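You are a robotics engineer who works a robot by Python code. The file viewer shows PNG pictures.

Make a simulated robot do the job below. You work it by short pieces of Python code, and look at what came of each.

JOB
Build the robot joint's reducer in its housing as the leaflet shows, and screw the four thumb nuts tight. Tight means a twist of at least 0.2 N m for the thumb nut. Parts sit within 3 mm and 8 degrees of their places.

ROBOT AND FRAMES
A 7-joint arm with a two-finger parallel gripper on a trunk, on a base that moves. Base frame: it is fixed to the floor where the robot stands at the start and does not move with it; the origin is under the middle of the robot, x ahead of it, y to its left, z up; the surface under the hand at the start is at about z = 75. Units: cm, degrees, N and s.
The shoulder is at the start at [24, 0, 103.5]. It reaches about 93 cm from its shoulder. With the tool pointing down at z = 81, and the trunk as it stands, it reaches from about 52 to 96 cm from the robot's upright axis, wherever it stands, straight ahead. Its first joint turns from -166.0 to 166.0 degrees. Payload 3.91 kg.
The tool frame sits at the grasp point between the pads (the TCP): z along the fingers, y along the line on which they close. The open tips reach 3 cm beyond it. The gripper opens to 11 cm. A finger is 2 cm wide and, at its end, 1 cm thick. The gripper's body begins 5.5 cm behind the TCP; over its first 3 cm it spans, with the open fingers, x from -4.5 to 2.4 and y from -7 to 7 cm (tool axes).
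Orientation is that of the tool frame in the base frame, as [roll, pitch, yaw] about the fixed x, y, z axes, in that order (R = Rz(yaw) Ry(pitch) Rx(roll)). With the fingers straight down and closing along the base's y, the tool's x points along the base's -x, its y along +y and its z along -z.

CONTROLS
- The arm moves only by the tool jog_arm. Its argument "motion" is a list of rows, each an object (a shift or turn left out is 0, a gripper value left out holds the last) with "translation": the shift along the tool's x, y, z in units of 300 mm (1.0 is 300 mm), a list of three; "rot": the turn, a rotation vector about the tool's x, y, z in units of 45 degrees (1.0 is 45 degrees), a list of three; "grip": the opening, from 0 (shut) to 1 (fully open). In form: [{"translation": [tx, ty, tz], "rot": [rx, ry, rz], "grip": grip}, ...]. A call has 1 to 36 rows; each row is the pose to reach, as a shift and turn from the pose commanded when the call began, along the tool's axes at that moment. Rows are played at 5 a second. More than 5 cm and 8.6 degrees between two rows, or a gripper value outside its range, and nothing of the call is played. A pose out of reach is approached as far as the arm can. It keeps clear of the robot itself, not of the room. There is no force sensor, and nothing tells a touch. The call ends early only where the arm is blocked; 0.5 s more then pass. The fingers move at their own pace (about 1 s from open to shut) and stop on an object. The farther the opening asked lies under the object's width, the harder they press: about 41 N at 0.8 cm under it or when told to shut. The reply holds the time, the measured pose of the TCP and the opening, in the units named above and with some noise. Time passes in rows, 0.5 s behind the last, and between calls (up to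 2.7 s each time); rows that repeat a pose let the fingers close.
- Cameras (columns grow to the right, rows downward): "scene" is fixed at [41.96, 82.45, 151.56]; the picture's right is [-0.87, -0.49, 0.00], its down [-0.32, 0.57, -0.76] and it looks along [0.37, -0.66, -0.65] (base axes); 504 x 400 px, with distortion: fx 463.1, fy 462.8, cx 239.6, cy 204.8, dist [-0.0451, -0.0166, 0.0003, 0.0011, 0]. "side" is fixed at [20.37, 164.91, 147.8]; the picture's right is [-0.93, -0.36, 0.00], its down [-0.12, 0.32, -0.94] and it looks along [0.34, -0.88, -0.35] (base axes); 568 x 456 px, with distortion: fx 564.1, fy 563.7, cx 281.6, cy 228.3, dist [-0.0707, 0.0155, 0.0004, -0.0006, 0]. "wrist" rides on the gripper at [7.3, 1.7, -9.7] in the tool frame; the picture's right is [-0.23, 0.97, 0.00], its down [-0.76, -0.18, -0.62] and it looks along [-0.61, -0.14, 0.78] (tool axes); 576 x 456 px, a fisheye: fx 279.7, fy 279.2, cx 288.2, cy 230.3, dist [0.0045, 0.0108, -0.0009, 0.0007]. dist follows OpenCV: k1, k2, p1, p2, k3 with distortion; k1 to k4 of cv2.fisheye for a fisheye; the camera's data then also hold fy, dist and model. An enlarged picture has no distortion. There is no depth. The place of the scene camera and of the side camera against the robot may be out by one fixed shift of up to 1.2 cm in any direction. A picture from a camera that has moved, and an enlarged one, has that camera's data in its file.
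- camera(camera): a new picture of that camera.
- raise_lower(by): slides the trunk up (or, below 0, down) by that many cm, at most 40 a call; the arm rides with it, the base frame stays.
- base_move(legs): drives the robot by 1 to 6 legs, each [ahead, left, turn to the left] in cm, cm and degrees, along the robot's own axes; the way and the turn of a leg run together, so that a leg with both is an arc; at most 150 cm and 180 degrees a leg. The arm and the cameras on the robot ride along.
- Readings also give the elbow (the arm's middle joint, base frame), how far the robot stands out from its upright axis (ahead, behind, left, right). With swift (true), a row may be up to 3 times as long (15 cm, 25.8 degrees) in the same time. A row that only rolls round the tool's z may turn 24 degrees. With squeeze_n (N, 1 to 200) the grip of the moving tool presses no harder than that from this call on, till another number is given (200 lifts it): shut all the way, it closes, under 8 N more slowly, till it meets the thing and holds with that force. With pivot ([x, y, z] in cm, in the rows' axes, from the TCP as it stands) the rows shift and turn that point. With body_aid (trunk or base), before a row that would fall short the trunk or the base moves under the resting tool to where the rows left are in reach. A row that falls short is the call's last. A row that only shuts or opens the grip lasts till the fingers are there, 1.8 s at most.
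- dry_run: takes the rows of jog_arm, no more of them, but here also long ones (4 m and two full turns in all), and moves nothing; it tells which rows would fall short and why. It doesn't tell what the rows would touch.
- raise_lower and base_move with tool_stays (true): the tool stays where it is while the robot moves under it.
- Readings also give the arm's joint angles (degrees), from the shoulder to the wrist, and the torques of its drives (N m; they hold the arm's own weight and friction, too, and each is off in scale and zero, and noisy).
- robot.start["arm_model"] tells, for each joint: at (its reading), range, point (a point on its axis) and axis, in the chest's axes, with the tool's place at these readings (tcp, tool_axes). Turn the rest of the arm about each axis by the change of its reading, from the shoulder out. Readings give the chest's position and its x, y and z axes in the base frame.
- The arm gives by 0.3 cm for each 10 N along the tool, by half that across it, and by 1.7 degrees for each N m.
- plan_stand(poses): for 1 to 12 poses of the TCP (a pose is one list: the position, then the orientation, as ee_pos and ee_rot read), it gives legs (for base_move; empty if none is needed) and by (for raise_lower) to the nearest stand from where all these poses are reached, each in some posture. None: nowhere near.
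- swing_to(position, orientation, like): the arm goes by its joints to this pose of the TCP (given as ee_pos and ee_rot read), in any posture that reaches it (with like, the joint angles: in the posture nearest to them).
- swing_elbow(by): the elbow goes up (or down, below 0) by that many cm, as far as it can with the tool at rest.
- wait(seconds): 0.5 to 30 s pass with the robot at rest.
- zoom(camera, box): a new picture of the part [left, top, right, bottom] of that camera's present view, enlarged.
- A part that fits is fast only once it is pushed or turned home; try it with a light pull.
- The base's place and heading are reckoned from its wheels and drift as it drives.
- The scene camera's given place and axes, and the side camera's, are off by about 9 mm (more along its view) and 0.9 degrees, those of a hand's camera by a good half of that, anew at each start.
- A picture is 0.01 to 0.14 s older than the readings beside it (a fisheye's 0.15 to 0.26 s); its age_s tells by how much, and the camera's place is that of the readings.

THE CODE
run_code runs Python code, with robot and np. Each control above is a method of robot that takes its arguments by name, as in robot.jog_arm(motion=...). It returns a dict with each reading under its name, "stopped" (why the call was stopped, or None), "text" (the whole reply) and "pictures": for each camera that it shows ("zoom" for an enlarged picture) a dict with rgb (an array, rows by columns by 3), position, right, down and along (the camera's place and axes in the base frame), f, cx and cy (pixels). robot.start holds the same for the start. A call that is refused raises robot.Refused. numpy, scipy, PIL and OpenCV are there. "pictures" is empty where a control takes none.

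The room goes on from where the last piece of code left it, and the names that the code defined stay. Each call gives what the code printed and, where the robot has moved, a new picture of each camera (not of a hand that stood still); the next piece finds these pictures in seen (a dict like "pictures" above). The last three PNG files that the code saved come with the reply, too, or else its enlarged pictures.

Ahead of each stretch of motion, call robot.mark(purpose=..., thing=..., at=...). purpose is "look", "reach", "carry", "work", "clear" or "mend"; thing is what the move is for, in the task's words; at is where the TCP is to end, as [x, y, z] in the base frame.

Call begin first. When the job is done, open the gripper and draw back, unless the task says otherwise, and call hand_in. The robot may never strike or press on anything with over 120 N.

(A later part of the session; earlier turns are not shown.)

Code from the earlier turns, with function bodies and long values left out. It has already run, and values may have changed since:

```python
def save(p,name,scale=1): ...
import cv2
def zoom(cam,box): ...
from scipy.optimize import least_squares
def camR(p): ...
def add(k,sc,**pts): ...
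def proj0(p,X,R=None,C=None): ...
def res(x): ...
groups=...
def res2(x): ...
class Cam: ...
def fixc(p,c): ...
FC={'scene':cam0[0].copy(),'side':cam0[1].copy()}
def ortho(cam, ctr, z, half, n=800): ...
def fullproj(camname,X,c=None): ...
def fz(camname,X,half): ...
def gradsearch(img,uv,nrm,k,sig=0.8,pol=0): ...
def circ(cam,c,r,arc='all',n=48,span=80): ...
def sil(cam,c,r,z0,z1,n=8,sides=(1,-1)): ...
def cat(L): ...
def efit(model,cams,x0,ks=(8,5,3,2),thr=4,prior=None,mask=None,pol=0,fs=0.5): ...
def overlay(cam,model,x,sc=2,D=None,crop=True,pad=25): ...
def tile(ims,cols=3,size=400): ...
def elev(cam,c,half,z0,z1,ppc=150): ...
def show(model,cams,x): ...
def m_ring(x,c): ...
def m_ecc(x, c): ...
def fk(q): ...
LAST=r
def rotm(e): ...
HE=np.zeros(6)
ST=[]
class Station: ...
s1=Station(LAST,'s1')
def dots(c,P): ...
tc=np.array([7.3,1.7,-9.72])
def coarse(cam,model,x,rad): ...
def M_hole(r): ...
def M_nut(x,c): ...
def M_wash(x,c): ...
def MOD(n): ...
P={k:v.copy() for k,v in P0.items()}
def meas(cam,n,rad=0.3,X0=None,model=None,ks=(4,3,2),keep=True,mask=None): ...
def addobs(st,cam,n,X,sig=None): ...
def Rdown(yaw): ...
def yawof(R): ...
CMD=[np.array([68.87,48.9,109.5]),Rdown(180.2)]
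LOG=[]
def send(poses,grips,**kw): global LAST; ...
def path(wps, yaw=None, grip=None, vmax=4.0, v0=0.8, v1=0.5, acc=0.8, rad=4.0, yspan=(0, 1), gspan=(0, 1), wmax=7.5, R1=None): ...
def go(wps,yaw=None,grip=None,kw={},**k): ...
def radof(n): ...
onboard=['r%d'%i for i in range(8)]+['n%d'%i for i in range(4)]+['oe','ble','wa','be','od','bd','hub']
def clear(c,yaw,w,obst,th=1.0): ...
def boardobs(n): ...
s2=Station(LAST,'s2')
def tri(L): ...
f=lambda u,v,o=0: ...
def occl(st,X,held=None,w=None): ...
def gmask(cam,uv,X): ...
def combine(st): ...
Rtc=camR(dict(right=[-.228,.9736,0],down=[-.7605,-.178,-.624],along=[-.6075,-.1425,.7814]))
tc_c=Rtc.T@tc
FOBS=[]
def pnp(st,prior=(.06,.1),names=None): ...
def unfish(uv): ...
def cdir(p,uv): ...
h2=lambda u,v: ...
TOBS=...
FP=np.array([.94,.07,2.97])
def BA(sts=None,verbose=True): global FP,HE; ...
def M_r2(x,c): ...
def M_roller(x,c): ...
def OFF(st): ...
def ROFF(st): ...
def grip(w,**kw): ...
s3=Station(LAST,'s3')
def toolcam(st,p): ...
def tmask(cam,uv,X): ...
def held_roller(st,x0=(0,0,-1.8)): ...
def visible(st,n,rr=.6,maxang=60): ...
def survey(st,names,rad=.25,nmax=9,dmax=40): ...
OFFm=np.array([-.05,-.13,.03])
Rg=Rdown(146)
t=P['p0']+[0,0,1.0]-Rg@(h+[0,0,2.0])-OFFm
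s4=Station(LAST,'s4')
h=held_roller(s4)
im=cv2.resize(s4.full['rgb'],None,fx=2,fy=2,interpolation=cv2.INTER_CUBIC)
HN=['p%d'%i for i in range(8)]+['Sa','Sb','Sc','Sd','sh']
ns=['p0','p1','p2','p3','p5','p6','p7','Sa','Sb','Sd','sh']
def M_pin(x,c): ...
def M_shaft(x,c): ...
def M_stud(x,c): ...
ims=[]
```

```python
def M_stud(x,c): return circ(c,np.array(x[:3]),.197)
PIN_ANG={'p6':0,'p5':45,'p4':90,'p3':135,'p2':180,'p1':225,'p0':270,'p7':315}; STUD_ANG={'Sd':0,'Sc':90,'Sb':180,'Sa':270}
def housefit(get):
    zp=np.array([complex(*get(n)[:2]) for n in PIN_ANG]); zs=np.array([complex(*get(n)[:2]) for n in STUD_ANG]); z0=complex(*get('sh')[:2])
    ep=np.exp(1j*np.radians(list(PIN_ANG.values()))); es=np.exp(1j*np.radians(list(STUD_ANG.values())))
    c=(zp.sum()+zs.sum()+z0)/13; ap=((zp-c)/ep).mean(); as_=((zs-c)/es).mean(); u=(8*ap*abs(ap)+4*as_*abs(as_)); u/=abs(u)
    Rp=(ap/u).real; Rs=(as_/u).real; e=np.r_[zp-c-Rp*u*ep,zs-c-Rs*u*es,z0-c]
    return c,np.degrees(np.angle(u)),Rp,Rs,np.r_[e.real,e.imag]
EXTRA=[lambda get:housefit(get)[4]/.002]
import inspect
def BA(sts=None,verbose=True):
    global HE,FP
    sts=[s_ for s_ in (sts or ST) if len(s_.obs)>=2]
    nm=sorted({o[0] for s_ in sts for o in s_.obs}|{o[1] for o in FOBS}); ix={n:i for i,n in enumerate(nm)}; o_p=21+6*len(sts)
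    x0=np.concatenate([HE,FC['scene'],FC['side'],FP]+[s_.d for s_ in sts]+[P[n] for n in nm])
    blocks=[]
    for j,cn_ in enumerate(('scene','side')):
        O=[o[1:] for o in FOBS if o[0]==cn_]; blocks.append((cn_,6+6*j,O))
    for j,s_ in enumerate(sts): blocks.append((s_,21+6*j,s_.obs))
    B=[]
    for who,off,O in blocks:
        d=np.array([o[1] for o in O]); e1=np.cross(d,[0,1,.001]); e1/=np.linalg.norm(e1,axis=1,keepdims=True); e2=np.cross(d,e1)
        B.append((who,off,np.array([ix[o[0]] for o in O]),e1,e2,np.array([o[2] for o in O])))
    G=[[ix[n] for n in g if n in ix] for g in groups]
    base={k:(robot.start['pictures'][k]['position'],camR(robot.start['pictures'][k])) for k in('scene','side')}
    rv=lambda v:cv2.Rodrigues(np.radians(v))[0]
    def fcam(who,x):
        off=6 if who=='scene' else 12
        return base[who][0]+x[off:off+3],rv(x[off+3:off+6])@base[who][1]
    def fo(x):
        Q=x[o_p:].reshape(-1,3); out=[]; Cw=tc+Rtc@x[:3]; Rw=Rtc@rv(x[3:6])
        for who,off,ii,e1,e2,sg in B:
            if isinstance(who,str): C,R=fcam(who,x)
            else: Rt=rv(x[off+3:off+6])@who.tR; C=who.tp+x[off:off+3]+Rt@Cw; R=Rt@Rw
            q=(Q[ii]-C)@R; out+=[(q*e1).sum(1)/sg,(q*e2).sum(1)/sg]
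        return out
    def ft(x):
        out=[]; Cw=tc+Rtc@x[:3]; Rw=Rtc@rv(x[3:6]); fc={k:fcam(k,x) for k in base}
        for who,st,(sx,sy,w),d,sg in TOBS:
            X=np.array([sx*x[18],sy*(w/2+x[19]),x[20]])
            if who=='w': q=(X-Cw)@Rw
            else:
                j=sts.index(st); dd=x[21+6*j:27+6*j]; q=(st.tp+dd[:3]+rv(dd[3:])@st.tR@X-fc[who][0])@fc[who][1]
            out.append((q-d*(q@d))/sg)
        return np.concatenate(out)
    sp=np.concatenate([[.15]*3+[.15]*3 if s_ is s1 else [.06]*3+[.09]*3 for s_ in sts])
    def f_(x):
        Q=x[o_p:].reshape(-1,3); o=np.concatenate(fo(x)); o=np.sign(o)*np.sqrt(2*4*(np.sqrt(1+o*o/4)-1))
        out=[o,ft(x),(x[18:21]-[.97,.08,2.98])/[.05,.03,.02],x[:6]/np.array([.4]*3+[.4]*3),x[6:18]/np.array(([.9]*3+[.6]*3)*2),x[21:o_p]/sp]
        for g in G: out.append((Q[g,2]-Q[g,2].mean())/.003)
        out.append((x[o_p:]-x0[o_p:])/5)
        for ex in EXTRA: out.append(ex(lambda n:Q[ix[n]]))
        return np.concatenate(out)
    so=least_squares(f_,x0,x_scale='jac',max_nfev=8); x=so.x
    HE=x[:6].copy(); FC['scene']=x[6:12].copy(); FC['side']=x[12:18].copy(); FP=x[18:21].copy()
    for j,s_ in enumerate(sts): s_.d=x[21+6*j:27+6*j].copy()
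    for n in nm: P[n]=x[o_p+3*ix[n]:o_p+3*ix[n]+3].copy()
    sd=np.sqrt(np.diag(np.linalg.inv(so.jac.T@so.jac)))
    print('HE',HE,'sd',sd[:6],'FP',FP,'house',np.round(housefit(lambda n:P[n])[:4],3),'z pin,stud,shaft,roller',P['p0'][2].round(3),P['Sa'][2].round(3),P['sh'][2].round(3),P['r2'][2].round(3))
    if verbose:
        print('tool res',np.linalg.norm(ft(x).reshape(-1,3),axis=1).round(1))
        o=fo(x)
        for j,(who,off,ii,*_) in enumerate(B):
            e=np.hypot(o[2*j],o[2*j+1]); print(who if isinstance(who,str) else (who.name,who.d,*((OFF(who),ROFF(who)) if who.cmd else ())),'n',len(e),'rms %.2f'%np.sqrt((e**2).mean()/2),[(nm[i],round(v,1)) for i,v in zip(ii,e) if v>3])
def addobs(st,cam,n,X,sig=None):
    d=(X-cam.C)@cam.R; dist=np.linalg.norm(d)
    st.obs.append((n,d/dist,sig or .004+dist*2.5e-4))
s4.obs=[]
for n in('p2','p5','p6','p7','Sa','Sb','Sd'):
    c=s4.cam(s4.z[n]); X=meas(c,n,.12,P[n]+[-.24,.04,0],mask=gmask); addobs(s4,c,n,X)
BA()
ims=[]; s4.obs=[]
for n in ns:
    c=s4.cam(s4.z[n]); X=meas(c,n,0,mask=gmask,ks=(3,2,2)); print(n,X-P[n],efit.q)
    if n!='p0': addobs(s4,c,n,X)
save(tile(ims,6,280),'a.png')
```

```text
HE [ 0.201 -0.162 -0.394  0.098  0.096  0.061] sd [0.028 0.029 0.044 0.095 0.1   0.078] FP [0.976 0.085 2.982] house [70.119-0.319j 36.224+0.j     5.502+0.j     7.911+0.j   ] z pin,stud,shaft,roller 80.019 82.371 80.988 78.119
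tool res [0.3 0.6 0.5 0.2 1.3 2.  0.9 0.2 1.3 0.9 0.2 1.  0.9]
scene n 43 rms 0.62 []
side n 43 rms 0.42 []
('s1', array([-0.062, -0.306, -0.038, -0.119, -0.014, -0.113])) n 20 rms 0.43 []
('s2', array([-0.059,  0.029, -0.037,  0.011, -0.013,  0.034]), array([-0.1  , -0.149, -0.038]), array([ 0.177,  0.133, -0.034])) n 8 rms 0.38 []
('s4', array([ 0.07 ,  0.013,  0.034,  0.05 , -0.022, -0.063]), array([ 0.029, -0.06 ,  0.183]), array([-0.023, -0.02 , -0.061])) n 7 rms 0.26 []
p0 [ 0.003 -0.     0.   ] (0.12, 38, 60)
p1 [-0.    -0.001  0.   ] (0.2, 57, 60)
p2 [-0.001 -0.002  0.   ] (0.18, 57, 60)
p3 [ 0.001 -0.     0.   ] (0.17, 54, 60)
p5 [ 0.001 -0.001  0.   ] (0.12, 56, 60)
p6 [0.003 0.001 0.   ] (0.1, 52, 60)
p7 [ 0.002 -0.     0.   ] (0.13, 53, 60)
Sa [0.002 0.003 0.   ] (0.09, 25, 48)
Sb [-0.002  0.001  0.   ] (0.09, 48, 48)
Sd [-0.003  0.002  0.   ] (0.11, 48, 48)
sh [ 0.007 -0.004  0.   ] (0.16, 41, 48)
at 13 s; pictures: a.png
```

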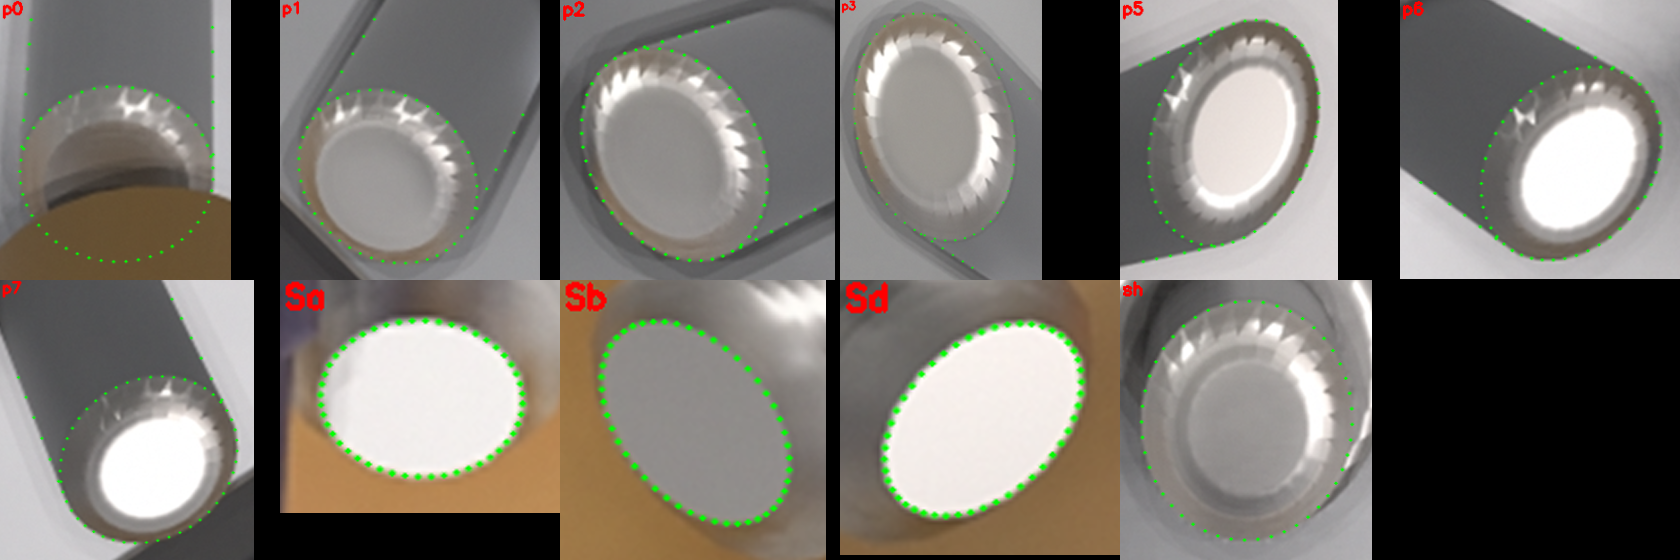

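```python
BA(verbose=False); ims=[]; h=held_roller(s4)
def world(st,h): p,R=st.tool(); return p+R@h
bot=world(s4,h+[0,0,2.0]); dlt=P['p0']+[0,0,.2]-bot; print('bottom',bot,'delta',dlt,OFF(s4),ROFF(s4))
go([CMD[0]+dlt],vmax=.5,v0=.4,v1=.4)
def station(name):
    st=Station(LAST,name); combine(st); return st
def hsurvey(st,names=None,skip=(),first=None,verbose=False):
    # locate the hand against the housing: studs first, then the pins with a narrow search
    names=[n for n in (names or HN) if n not in skip and visible(st,n,.25 if n[0]=='S' else .4,64)]
    for n in names: st.zoom(P[n]-[0,0,.3],1.7,n,minh=36)
    if first is not None: st.d=first
    cand=[n for n in names if n[0]=='S']
    # joint coarse search over a shift of the hand
    cams={n:st.cam(st.z[n]) for n in names}; g=np.arange(-.36,.361,.02); dx,dy=[v.ravel() for v in np.meshgrid(g,g)]
    best=None
    for dz in(-.2,-.1,0,.1,.2):
        sc=0
        for n in names:
            c=cams[n]; X,T,N=MOD(n)(P[n],c); X=X[::2];T=T[::2]; vis=~occl(st,X); X=X[vis];T=T[vis]
            if len(X)<4: continue
            uv=c.proj(X); t=c.proj(X+T*1e-3)-uv; t/=np.linalg.norm(t,axis=1,keepdims=True); nr=np.stack([t[:,1],-t[:,0]],-1)
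            if not hasattr(c,'g'):
                im=cv2.GaussianBlur(c.img.astype(np.float32),(0,0),2.); c.g=(cv2.Sobel(im,-1,1,0)/8,cv2.Sobel(im,-1,0,1)/8)
            sh=c.proj(P[n]-np.stack([dx,dy,0*dx+dz],-1))-c.proj(P[n]); U=(uv[None,:,0]+sh[:,:1]).astype(np.float32); V=(uv[None,:,1]+sh[:,1:]).astype(np.float32)
            gg=cv2.remap(c.g[0],U,V,cv2.INTER_LINEAR)*nr[None,:,0,None]+cv2.remap(c.g[1],U,V,cv2.INTER_LINEAR)*nr[None,:,1,None]
            sc=sc+np.sqrt(np.linalg.norm(gg,axis=-1)).mean(1)*(2 if n[0]=='S' else 1)
        i=np.argmax(sc)
        if best is None or sc[i]>best[0]: best=(sc[i],np.array([dx[i],dy[i],dz]))
    st.d=st.d+np.r_[best[1],0,0,0]
    for it,ks in enumerate([(6,4,2),(3,2,2),(2,2)]):
        st.obs=[]; bad=[]
        for n in names:
            c=st.cam(st.z[n]); X=meas(c,n,.08 if (it==0 and n[0]=='S') else 0,mask=gmask,ks=ks,keep=it==2)
            if efit.q[0] is not None and efit.q[1]>.3*efit.q[2] and efit.q[0]<.5: addobs(st,c,n,X)
            else: bad.append(n)
        pnp(st,quiet=it<2)
    if bad: print('not used',bad)
def pnp(st,prior=(.08,.12),names=None,quiet=False):
    O=[o for o in st.obs if names is None or o[0] in names]
    d=np.array([o[1] for o in O]); e1=np.cross(d,[0,1,.001]); e1/=np.linalg.norm(e1,axis=1,keepdims=True); e2=np.cross(d,e1); Q=np.array([P[o[0]] for o in O]); sg=np.array([o[2] for o in O])
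    def fo(x):
        C,R=st.pose(None,x); q=(Q-C)@R; return np.r_[(q*e1).sum(1)/sg,(q*e2).sum(1)/sg]
    def f_(x):
        o=fo(x); return np.r_[np.sign(o)*np.sqrt(4*np.log1p(o*o/4)),x/np.repeat(prior,3)]
    st.d=least_squares(lambda x:np.r_[fo(x)/2,x/np.repeat(prior,3)],st.d,loss='soft_l1').x
    st.d=least_squares(f_,st.d).x; e=np.hypot(*fo(st.d).reshape(2,-1))
    if not quiet: print(st.name,'d',st.d,'n',len(e),'rms %.2f'%np.sqrt((e**2).mean()/2),[(o[0],round(v,1)) for o,v in zip(O,e) if v>3],'OFF',OFF(st),ROFF(st))
s5=station('s5'); hsurvey(s5,skip=['p0']); h=held_roller(s5); bot=world(s5,h+[0,0,2.0]); print('bottom-pin',bot-P['p0'])
save(tile(ims,6,250),'a.png')
```

```text
HE [ 0.2   -0.163 -0.394  0.094  0.099  0.061] sd [0.026 0.029 0.044 0.093 0.096 0.077] FP [0.976 0.085 2.982] house [70.119-0.318j 36.226+0.j     5.502+0.j     7.911+0.j   ] z pin,stud,shaft,roller 80.019 82.371 81.0 78.12
held roller (tool x,-y,-z) [-0.019 -0.001 -1.812 -0.001] (0.15, 19, 24) bottom [-0.02  0.  ]
bottom [73.61  -4.77  81.131] delta [-0.24   0.013 -0.912] [ 0.028 -0.06   0.182] [-0.022 -0.024 -0.061]
t 13.8 rows 2 cmd [73.325 -4.685 83.849] yaw 146.0 err [-0.095 -0.135  0.151] [-0.083  0.056  0.   ] open 1.5 q [102.0, 85.8, -85.7, 112.8, -92.2, 95.5, -135.3] tau [0.21, 13.67, 8.89, 0.75, -0.05, 0.11, 0.19] chest z 103.43 
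s5 d [ 0.067 -0.013 -0.211  0.02  -0.055 -0.057] n 9 rms 0.27 [] OFF [ 0.006 -0.12  -0.11 ] [ 0.004 -0.051 -0.061]
held roller (tool x,-y,-z) [-0.016 -0.001 -1.807 -0.001] (0.1, 18, 24) bottom [-0.018 -0.001]
bottom-pin [-0.023 -0.055 -0.087]
at 14 s; pictures: scene, wrist, side, a.png
```

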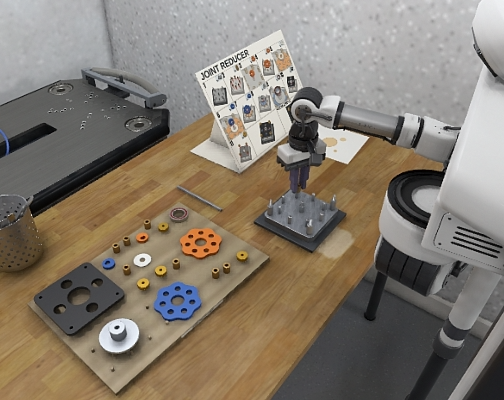

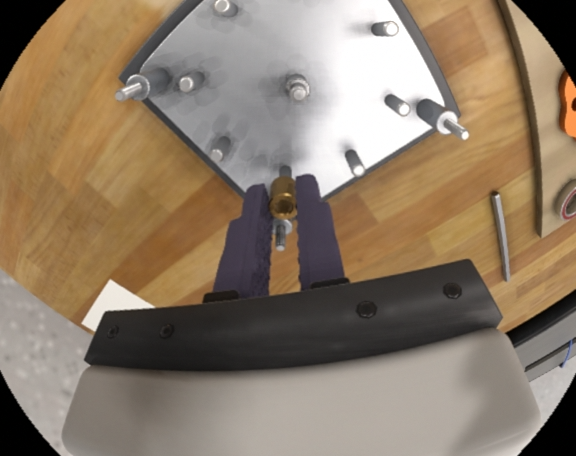

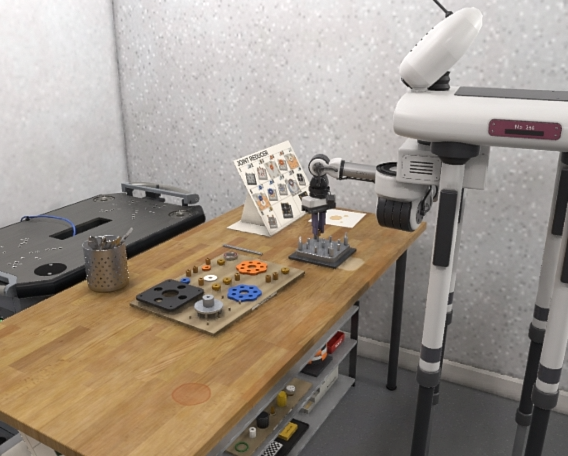

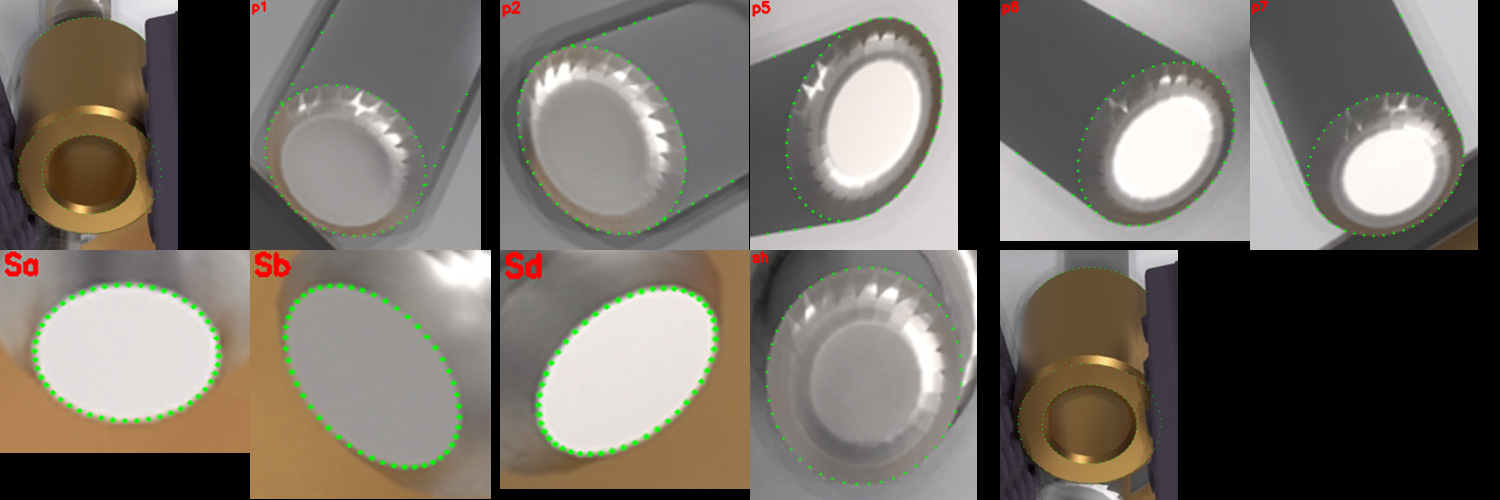

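```python
ims=[]
s5b=station('s5b'); print(s5b.C0-s5.C0); hsurvey(s5b,skip=['p0']); ST.remove(s5b)
LAST=robot.wait(seconds=0.5); print(LAST['text'])
s6=station('s6'); hsurvey(s6,skip=['p0']); h=held_roller(s6); bot=world(s6,h+[0,0,2.0]); print('bottom-pin',bot-P['p0'])
for s_ in(s2,s3,s4,s5,s6): print(s_.name,np.array(s_.r['ee_pos'])-s_.cmd[0],s_.C0-s_.R0@tc_c-s_.cmd[0],OFF(s_),s_.r['chest position'],np.array(s_.r['chest position'])+np.array(s_.r['chest axes']).T@fk(s_.r['joint angles'])[0]-s_.cmd[0])
```

```text
[0. 0. 0.]
s5b d [ 0.067 -0.013 -0.211  0.019 -0.055 -0.056] n 9 rms 0.27 [] OFF [ 0.006 -0.12  -0.11 ] [ 0.003 -0.051 -0.061]
time_s: 14.3
ee_pos: [73.25, -4.84, 83.99]
ee_rot: [-179.9, 0.0, 146.0]
opening: 1.5
joint angles: [102.0, 85.8, -85.7, 112.8, -92.2, 95.5, -135.3]
joint torques: [0.06, 14.13, 8.98, 0.6, -0.02, 0.14, 0.12]
elbow: [37.49, -8.06, 100.93]
trunk travel left (down, up): [-55.0, 13.2]
robot x, y, heading: [17.34, 27.94, 0.2]
stands out: [61.0, 34.0, 34.0, 41.8]
chest position: [31.34, 27.79, 103.43]
chest axes: [[1.0, 0.003, 0.0], [-0.003, 1.0, 0.0], [0.0, 0.0, 1.0]]
s6 d [ 0.037  0.015 -0.235  0.018 -0.066 -0.075] n 9 rms 0.32 [] OFF [ 0.001 -0.112 -0.139] [-0.    -0.057 -0.081]
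held roller (tool x,-y,-z) [-0.015 -0.002 -1.805 -0.001] (0.09, 18, 24) bottom [-0.017 -0.002]
bottom-pin [-0.028 -0.047 -0.114]
s2 [-0.    -0.179  0.02 ] [-0.083 -0.176 -0.022] [-0.1   -0.149 -0.037] [31.31, 27.82, 103.76] [-0.098 -0.218  0.127]
s3 [-0.132 -0.284  0.122] [-0.104 -0.121  0.056] [-0.118 -0.203  0.089] [31.19, 27.83, 103.15] [-0.204 -0.182  0.061]
s4 [-0.124 -0.102  0.119] [ 0.042 -0.044  0.177] [ 0.028 -0.06   0.182] [31.32, 27.8, 103.43] [-0.032 -0.153  0.205]
s5 [-0.095 -0.135  0.151] [-0.026 -0.078  0.051] [ 0.006 -0.12  -0.11 ] [31.34, 27.79, 103.43] [ 0.002 -0.171  0.074]
s6 [-0.075 -0.155  0.141] [ 0.002 -0.1    0.05 ] [ 0.001 -0.112 -0.139] [31.34, 27.79, 103.43] [ 0.002 -0.171  0.074]
at 14 s; pictures: scene, wrist, side, 152_zoom.png, 153_zoom.png, 154_zoom.png
```

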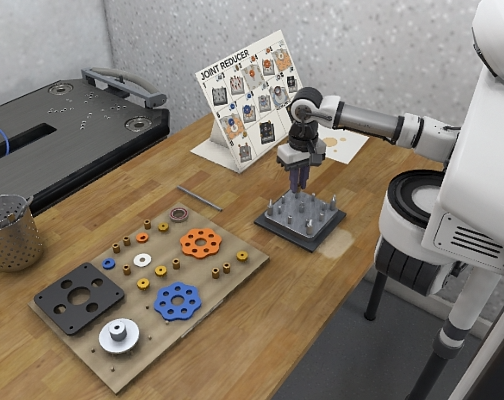

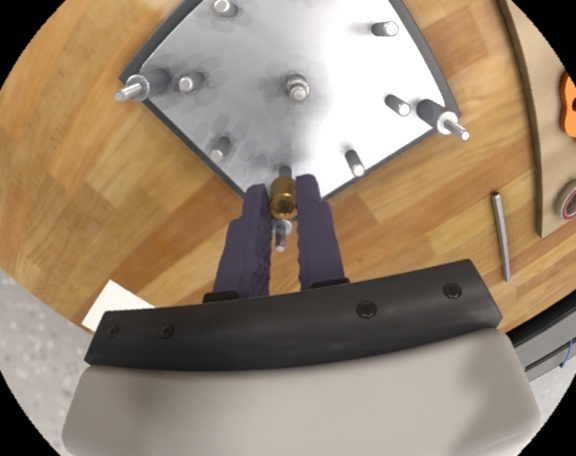

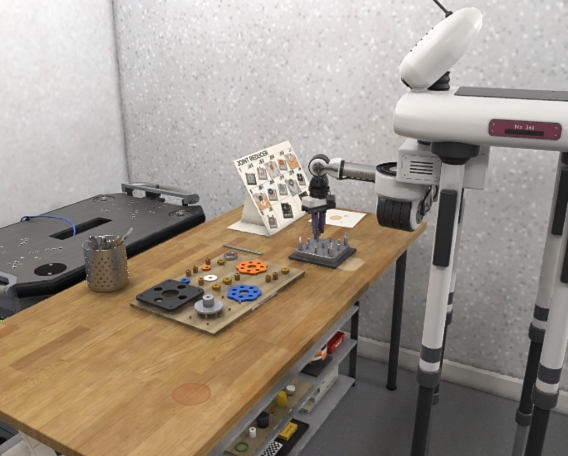

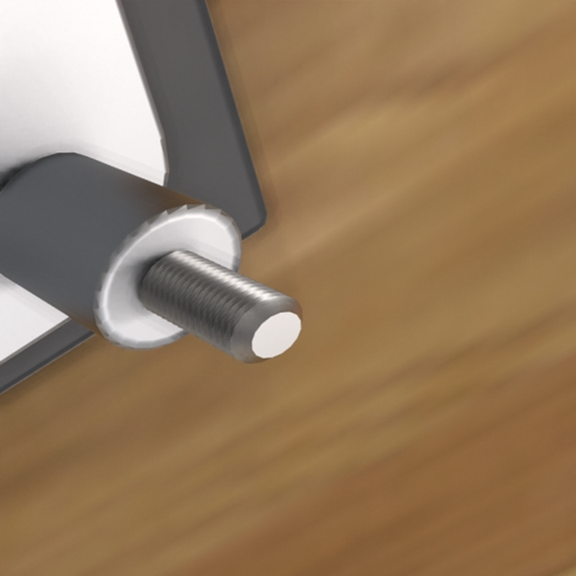

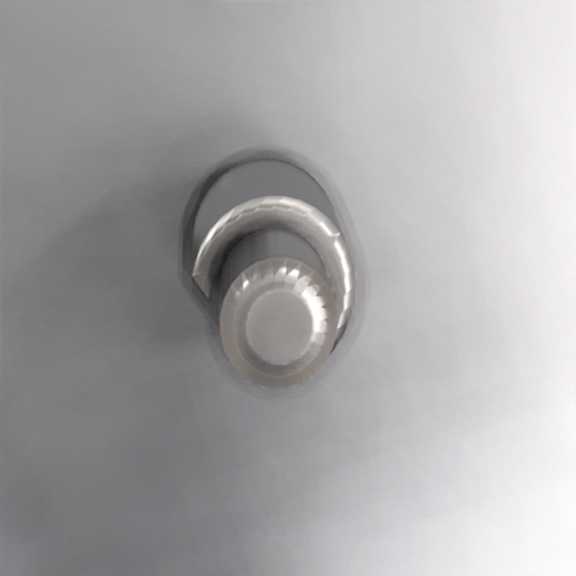

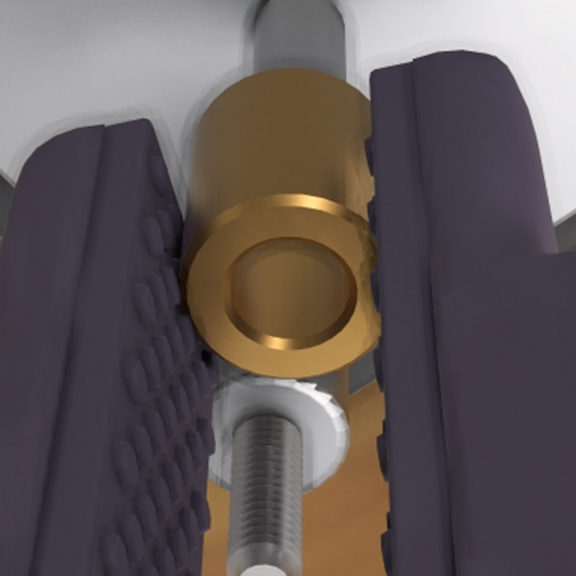

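```python
ST.remove(s5); s4.tp=s4.tp+[0,0,.12]; ims=[]
for n in('p5','p6','p7'):
    c=s6.zoom(P[n]-[0,0,1.2],2,n+'b'); m=lambda y,c:circ(c,[P[n][0],P[n][1],y[0]],.397,'near',span=60); y=efit(m,[c],[P[n][2]-2.1],ks=(8,4,2)); print(n,'length',P[n][2]-y[0],efit.q); ims.append(overlay(c,m,y))
c=s6.zoom(P['sh']-[0,0,1.2],1.2,'shb',minh=25)
m=lambda y,c:circ(c,[P['sh'][0],P['sh'][1],y[0]],y[1],'near',span=60); y=efit(m,[c],[P['sh'][2]-1.2,.6],ks=(6,4,2),prior=[1,.003]); print('shaft step',y,efit.q); ims.append(overlay(c,m,y))
save(tile(ims,4,300),'a.png'); save(ortho(c,P['sh'],y[0],1,800),'b.png')
```

```text
p5 length 2.219067177039932 (1.46, 11, 24)
p6 length 2.2326377282437733 (0.27, 17, 24)
p7 length 2.2318582078787585 (0.47, 17, 24)
shaft step [79.763  0.596] (0.14, 24, 24)
at 14 s; pictures: a.png, b.png
```

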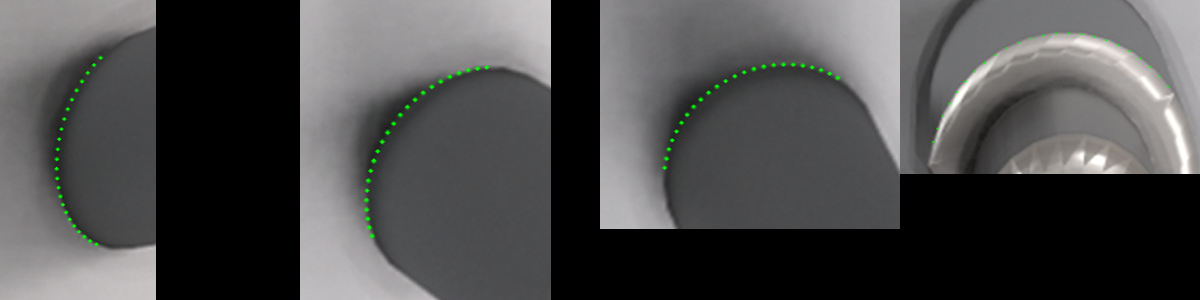

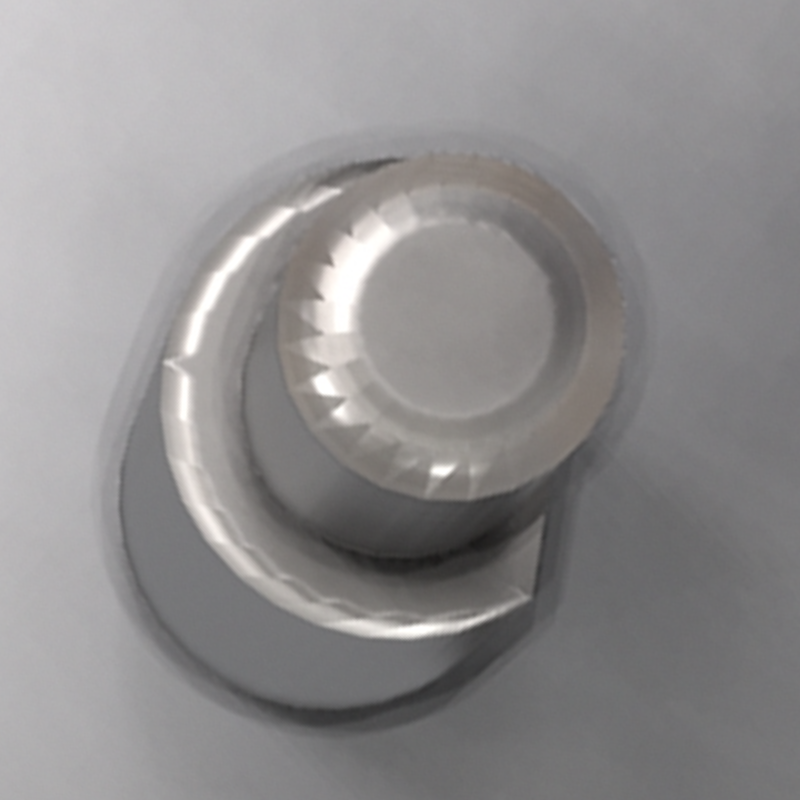

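```python
BA(verbose=False); h=held_roller(s6); PL=P['p0'][2]-2.23
bot=world(s6,h+[0,0,2.0]); dlt=np.r_[P['p0'][:2],PL+.02]-bot; print(dlt)
a_=CMD[0]+[dlt[0],dlt[1],-.1]
go([a_,CMD[0]+dlt],vmax=.6,v0=.15,v1=.15,acc=.15,rad=.05)
s7=station('s7'); ims=[]; hsurvey(s7,skip=['p0']); h2_=held_roller(s7); print('bottom-pin',world(s7,h2_+[0,0,2.0])-np.r_[P['p0'][:2],PL]); save(s7.z['held'],'a.png')
```

```text
HE [ 0.193 -0.171 -0.385  0.069  0.12   0.085] sd [0.024 0.025 0.044 0.076 0.086 0.073] FP [0.976 0.084 2.982] house [70.106-0.327j 36.247+0.j     5.511+0.j     7.924+0.j   ] z pin,stud,shaft,roller 80.122 82.474 81.112 78.19
held roller (tool x,-y,-z) [-0.018 -0.    -1.811 -0.001] (0.13, 19, 24) bottom [-0.02  -0.001]
[ 0.038  0.038 -2.118]
t 15.7 rows 6 cmd [73.363 -4.648 81.731] yaw 146.0 err [-0.183 -0.102  0.109] [-0.083  0.056  0.   ] open 1.5 q [102.2, 84.5, -87.9, 112.8, -94.3, 94.0, -135.4] tau [0.45, 13.52, 8.47, 0.96, -0.19, 0.17, 0.19] chest z 103.43 
s7 d [ 0.032 -0.014  0.039  0.048 -0.022 -0.07 ] n 9 rms 0.27 [] OFF [-0.051 -0.125  0.121] [ 0.012 -0.037 -0.049]
held roller (tool x,-y,-z) [-0.023 -0.001 -1.817  0.   ] (0.08, 19, 24) bottom [-0.023 -0.001]
bottom-pin [-0.031 -0.013  0.143]
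at 16 s; pictures: scene, wrist, side, a.png
```

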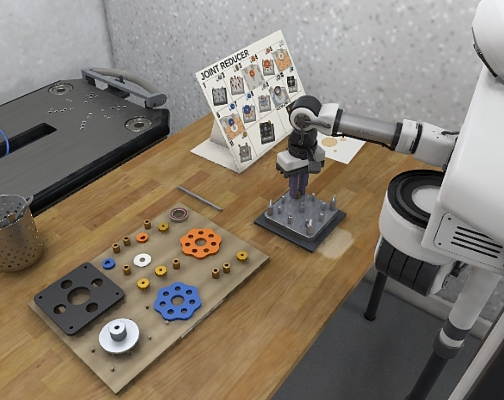

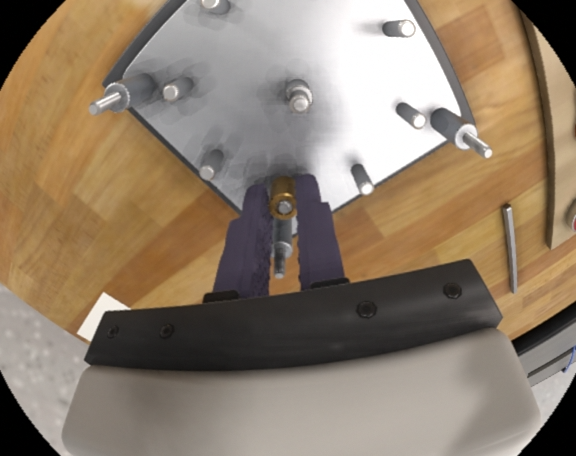

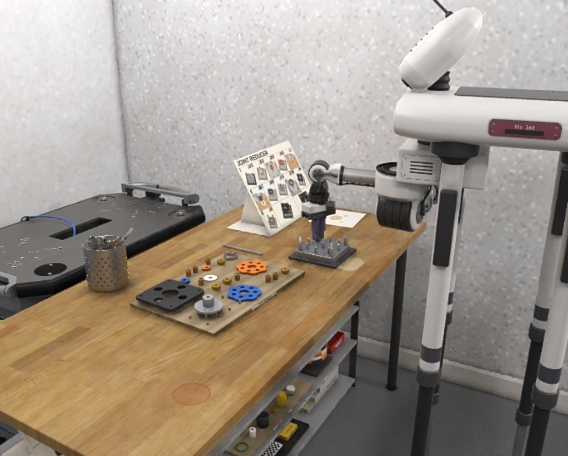

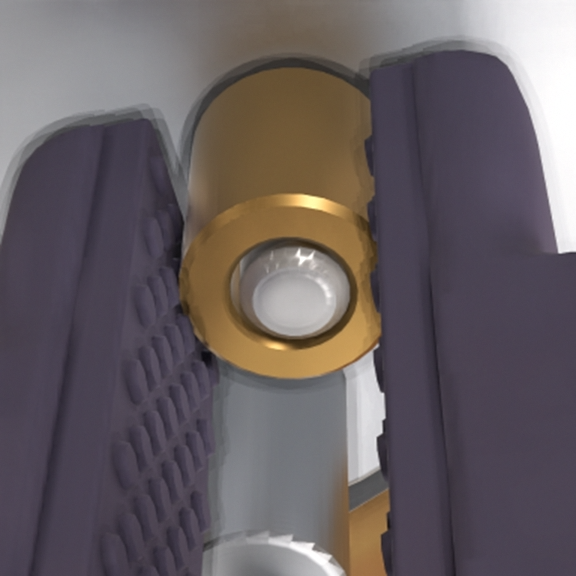

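```python
OFFm=np.array([-.04,-.12,.05])
def F3(v): return [float(x) for x in v]
def leave_to(t,yaw,w,thing,zt=88,wrel=None,rad=(2.5,3),final=None,**k):
    robot.mark(purpose='clear',thing=thing[0],at=F3([CMD[0][0],CMD[0][1],zt]))
    grip(wrel or w)
    robot.mark(purpose='reach',thing=thing[1],at=F3(final if final is not None else t))
    k.setdefault('yspan',(.2,.85)); k.setdefault('gspan',(.25,.7))
    go([[CMD[0][0],CMD[0][1],zt],[t[0],t[1],max(t[2]+3,zt-1.5)],t],yaw=yaw,grip=None if wrel is None else w,rad=list(rad),v1=.15,**k)
def see_roller(st,n):
    c=st.zoom(P[n]-[0,0,.5],2,n); m=lambda x,c:cat([circ(c,x[:3],.487-x[3]),circ(c,x[:3],.74+x[3])])
    x=coarse(c,m,[*P[n],0],.45); x=efit(m,[c],x,ks=(5,3,2,2),mask=gmask,prior=[1,1,.1,.003],fs=.3)
    print(n,'seen - map',x[:3]-P[n],efit.q); ims.append(overlay(c,m,x)); assert efit.q[1]>45 and efit.q[0]<.4
    return x[:3]
def hover_roller(n,yaw,k):
    print('clear',clear(P[n],yaw,2.7,boardobs(n)))
    t=P[n]+[0,0,3.7]-OFFm
    leave_to(t,yaw,2.7,('roller %d'%(k-1),'roller %d'%k),final=t-[0,0,1.9])
    st=station('h'+n); return st,see_roller(st,n)
def take_roller(st,X,n,pin,yaw,k):
    p,R=st.tool(); d=X+[0,0,1.8]-p; print('down',d); assert np.hypot(*d[:2])<.5
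    po,gr=path([CMD[0]+[d[0],d[1],-.5],CMD[0]+d],rad=.3,vmax=.9,v0=.4,v1=.3,acc=.3)
    send(po+[po[-1]],gr+[0],squeeze_n=20); assert 1.4<LAST['opening']<1.62
    onboard.remove(n)
    Rg=Rdown(yaw); t=P[pin]+[0,0,.45]-Rg@np.array([0,0,3.8])-OFFm
    robot.mark(purpose='carry',thing='roller %d'%k,at=F3(t-[0,0,2.65]))
    go([[CMD[0][0],CMD[0][1],87.5],[t[0],t[1],88],t],yaw=yaw,rad=[4,2.5],v1=.12,yspan=(.15,.8))
    st=station('o'+pin); hsurvey(st,skip=[pin]); h=held_roller(st); bot=world(st,h+[0,0,2.0]); print('bottom-pin',bot-P[pin]); return st,bot
def put_roller(bot,pin):
    dlt=np.r_[P[pin][:2],PL-.03]-bot; assert np.hypot(*dlt[:2])<.5
    gap=bot[2]-P[pin][2]
    go([CMD[0]+[dlt[0],dlt[1],-max(gap-.2,.05)],CMD[0]+dlt],vmax=.7,v0=.15,v1=.2,acc=.15,rad=.1)
    st=station('i'+pin); hsurvey(st,skip=[pin]); h=held_roller(st); e=world(st,h+[0,0,2.0])-np.r_[P[pin][:2],PL]; print('seat error',e); return e
ims=[]; st,X=hover_roller('r0b',214,2); save(tile(ims,2,400),'a.png')
```

```text
clear 0.7030655934374117
t 16.5 rows 1 cmd [73.363 -4.648 81.731] yaw 146.0 err [-0.183 -0.102  0.079] [-0.083  0.056  0.   ] open 2.72 q [102.1, 84.5, -88.0, 112.8, -94.3, 93.9, -135.4] tau [0.49, 13.95, 8.8, 1.0, 0.01, 0.14, 0.14] chest z 103.43 
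t 20.4 rows 18 cmd [77.201 24.674 81.84 ] yaw 214.0 err [-0.131 -0.014  0.23 ] [-0.25   0.193 -0.1  ] open 2.72 q [71.0, 86.8, -88.8, 131.5, -91.6, 93.2, -153.3] tau [0.16, 11.59, 7.9, 1.01, -0.08, 0.1, 0.19] chest z 102.63 
r0b seen - map [-0.086 -0.082 -0.292] (0.07, 96, 96)
at 20 s; pictures: scene, wrist, side, a.png
```

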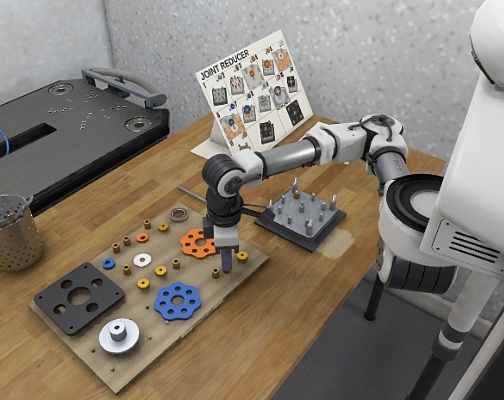

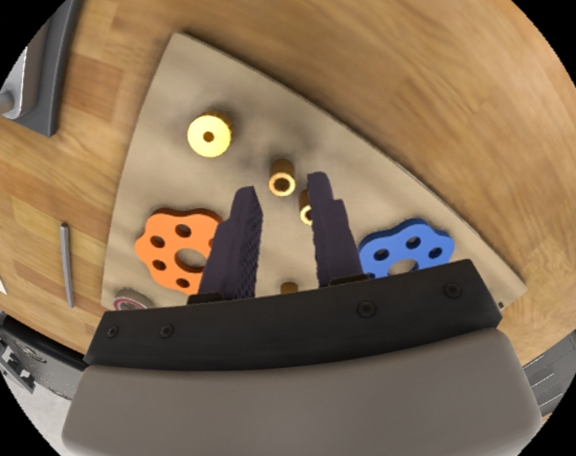

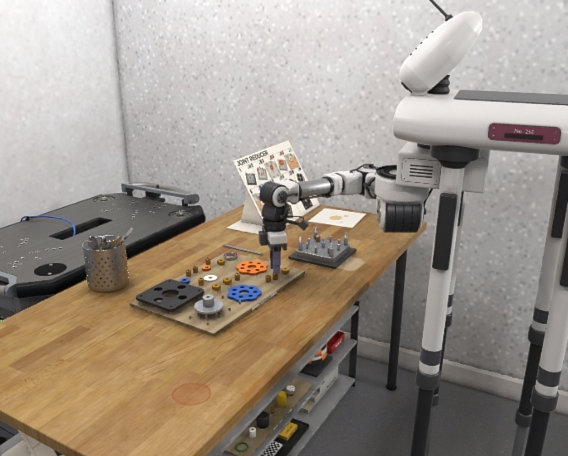

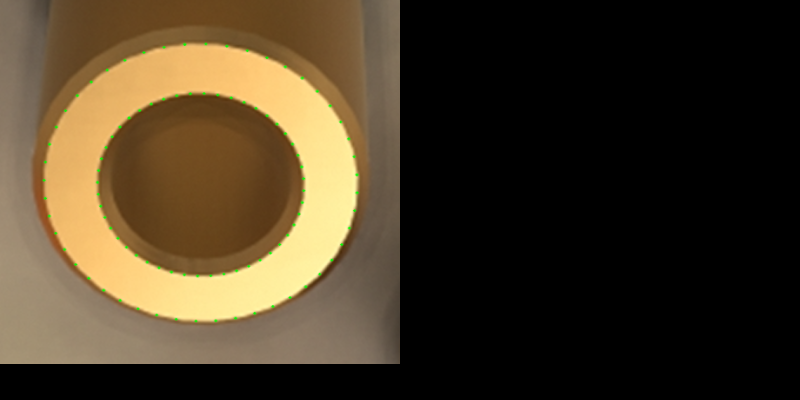

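```python
ims=[]; sA=st
survey(sA,['r0b','n0','od','bd','r2','be']); print([o[0] for o in sA.obs]); X=see_roller(sA,'r0b')
a=fz('scene',P['r0b']+[0,0,1],5); b=fz('side',P['r0b']+[0,0,1],5)
p_,R_=sA.tool(); tips={'t%d%d'%(sx,sy):p_+R_@[sx*FP[0],sy*(1.355+FP[1]),FP[2]] for sx in(1,-1) for sy in(1,-1)}
save(np.hstack([dots(a,tips),dots(b,tips)[:a.img.shape[0]]]),'b.png',1.5); save(tile(ims,4,300),'a.png'); print(LOG[-1][2]['text'])
```

```text
hr0b d [ 0.12   0.072  0.221 -0.099 -0.076  0.077] n 3 rms 1.17 [] OFF [-0.012  0.026  0.342] [-0.3    0.106 -0.016]
hr0b d [ 0.11   0.081  0.243 -0.05  -0.032  0.132] n 3 rms 0.64 [] OFF [-0.022  0.035  0.364] [-0.251  0.15   0.039]
['n0', 'r0b', 'od']
r0b seen - map [ 0.03  -0.004 -0.056] (0.07, 96, 96)
time_s: 20.4
ee_pos: [77.07, 24.66, 82.07]
ee_rot: [-179.9, -0.3, -146.1]
opening: 2.72
joint angles: [71.0, 86.8, -88.8, 131.5, -91.6, 93.2, -153.3]
joint torques: [0.16, 11.59, 7.9, 1.01, -0.08, 0.1, 0.19]
elbow: [56.51, -5.03, 100.65]
joints allow a turn about the tool's z of: [330.0, -10.0]
trunk travel left (down, up): [-55.0, 13.2]
robot x, y, heading: [17.34, 27.94, 0.2]
stands out: [64.9, 34.0, 34.0, 39.5]
chest position: [31.34, 27.94, 102.63]
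chest axes: [[1.0, 0.003, 0.0], [-0.003, 1.0, 0.0], [0.0, 0.0, 1.0]]
at 20 s; pictures: b.png, a.png
```

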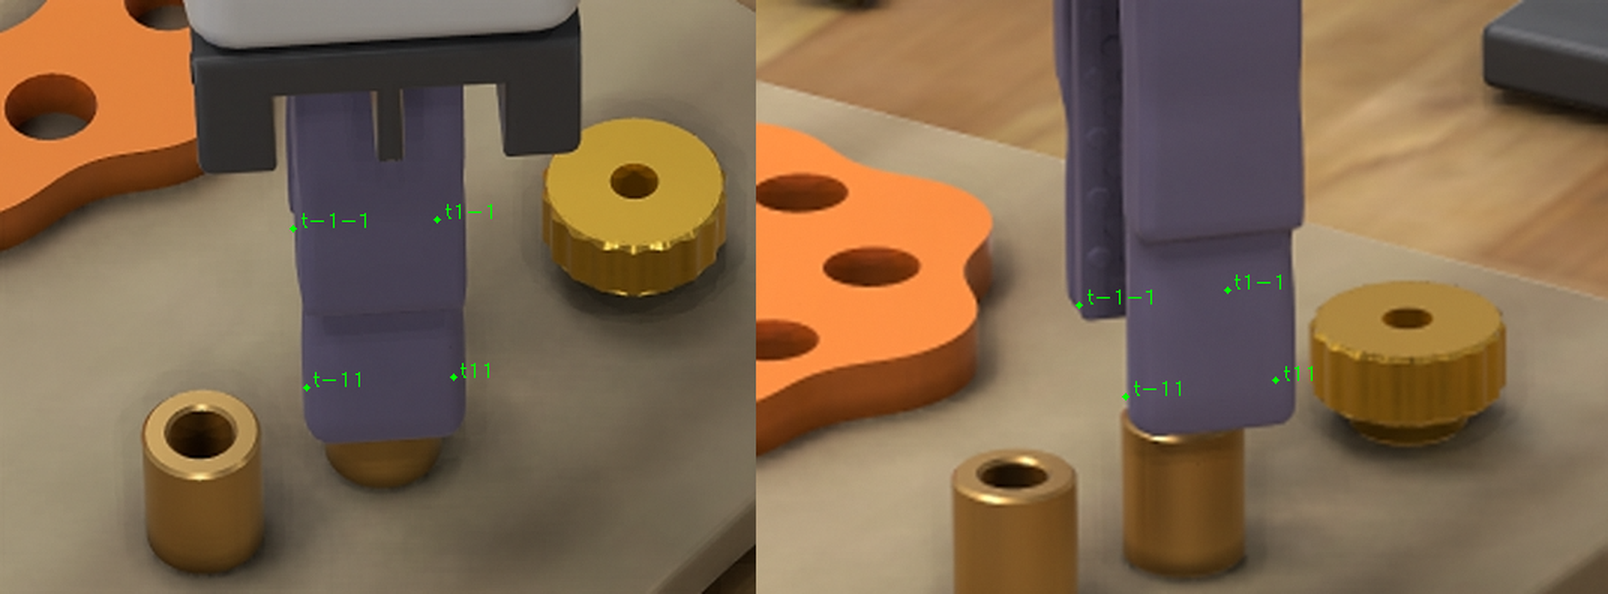

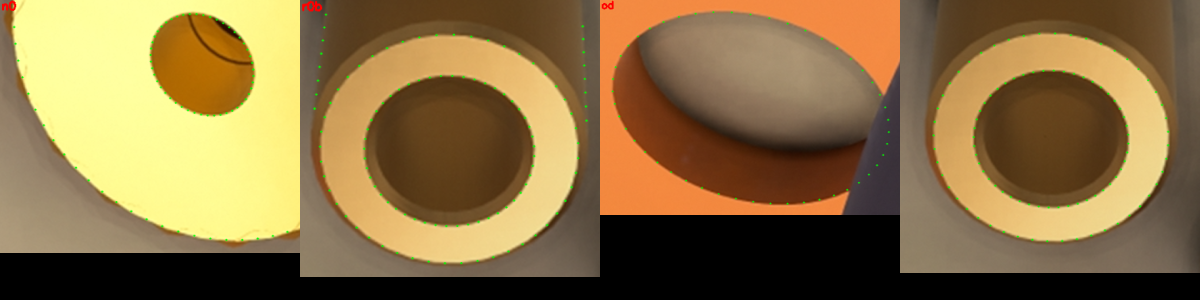

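```python
ST.remove(sA)
def j7pred(p,yaw):
    d=np.array(p[:2])-[41.3,27.9]; L=np.linalg.norm(d); hd=np.degrees(np.arctan2(d[1],d[0])+np.arccos(L/72.3)); return 5.4+hd-yaw
def go(wps,yaw=None,grip=None,kw={},hold=0,**k):
    po,gr=path(wps,yaw,grip,**k); po+=[po[-1]]*hold; gr+=[gr[-1]]*hold
    while len(po)>36:
        send(po[:36],gr[:36],**kw); po,gr=po[36:],gr[36:]
    return send(po,gr,**kw)
def take_roller(st,X,n,pin,yaw,k):
    assert abs(j7pred(P[pin],yaw))<160
    p,R=st.tool(); d=X-p; d[2]=P[n][2]+1.8-OFFm[2]-CMD[0][2]; print('down',d); assert np.hypot(*d[:2])<.5
    po,gr=path([CMD[0]+[d[0],d[1],-.5],CMD[0]+d],rad=.3,vmax=.9,v0=.4,v1=.3,acc=.3)
    send(po+[po[-1]],gr+[0],squeeze_n=20); assert 1.4<LAST['opening']<1.62
    onboard.remove(n)
    Rg=Rdown(yaw); t=P[pin]+[0,0,.45]-Rg@np.array([0,0,3.8])-OFFm
    robot.mark(purpose='carry',thing='roller %d'%k,at=F3(t-[0,0,2.65]))
    go([[CMD[0][0],CMD[0][1],87.5],[t[0],t[1],88],t],yaw=yaw,rad=[4,2.5],v1=.12,yspan=(.15,.8),hold=1)
    st=station('o'+pin); hsurvey(st,skip=[pin]); h=held_roller(st); bot=world(st,h+[0,0,2.0]); print('bottom-pin',bot-P[pin]); return st,bot
ims=[]; st,bot=take_roller(sA,X,'r0b','p5',160,2); save(tile(ims,6,250),'a.png')
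c=st.zoom(P['p0']-[0,0,1],2,'chk'); save(c.img,'b.png')
```

```text
down [ 0.012 -0.16  -1.9  ]
t 22.7 rows 5 cmd [77.213 24.514 79.94 ] yaw 214.0 err [-0.103 -0.044  0.18 ] [-0.168  0.249 -0.1  ] open 1.47 q [71.4, 85.7, -91.6, 131.4, -94.3, 91.8, -153.8] tau [0.15, 11.57, 7.6, 0.87, -0.03, 0.1, 0.14] chest z 102.63 
t 25.8 rows 15 cmd [70.985  5.239 84.322] yaw 160.0 err [-0.045 -0.269  0.178] [ 0.163  0.154 -0.1  ] open 1.46 q [102.1, 86.5, -85.5, 128.8, -89.8, 95.8, -133.1] tau [0.65, 11.43, 8.25, 0.85, -0.08, 0.05, 0.14] chest z 103.23 
op5 d [ 0.086 -0.004  0.127 -0.093  0.016 -0.062] n 8 rms 0.44 [] OFF [-0.008 -0.279  0.297] [ 0.054  0.123 -0.16 ]
held roller (tool x,-y,-z) [-0.038  0.    -1.892 -0.001] (0.16, 16, 24) bottom [-0.04 -0.  ]
bottom-pin [ 0.059 -0.169  0.605]
at 26 s; pictures: scene, wrist, side, a.png, b.png
```

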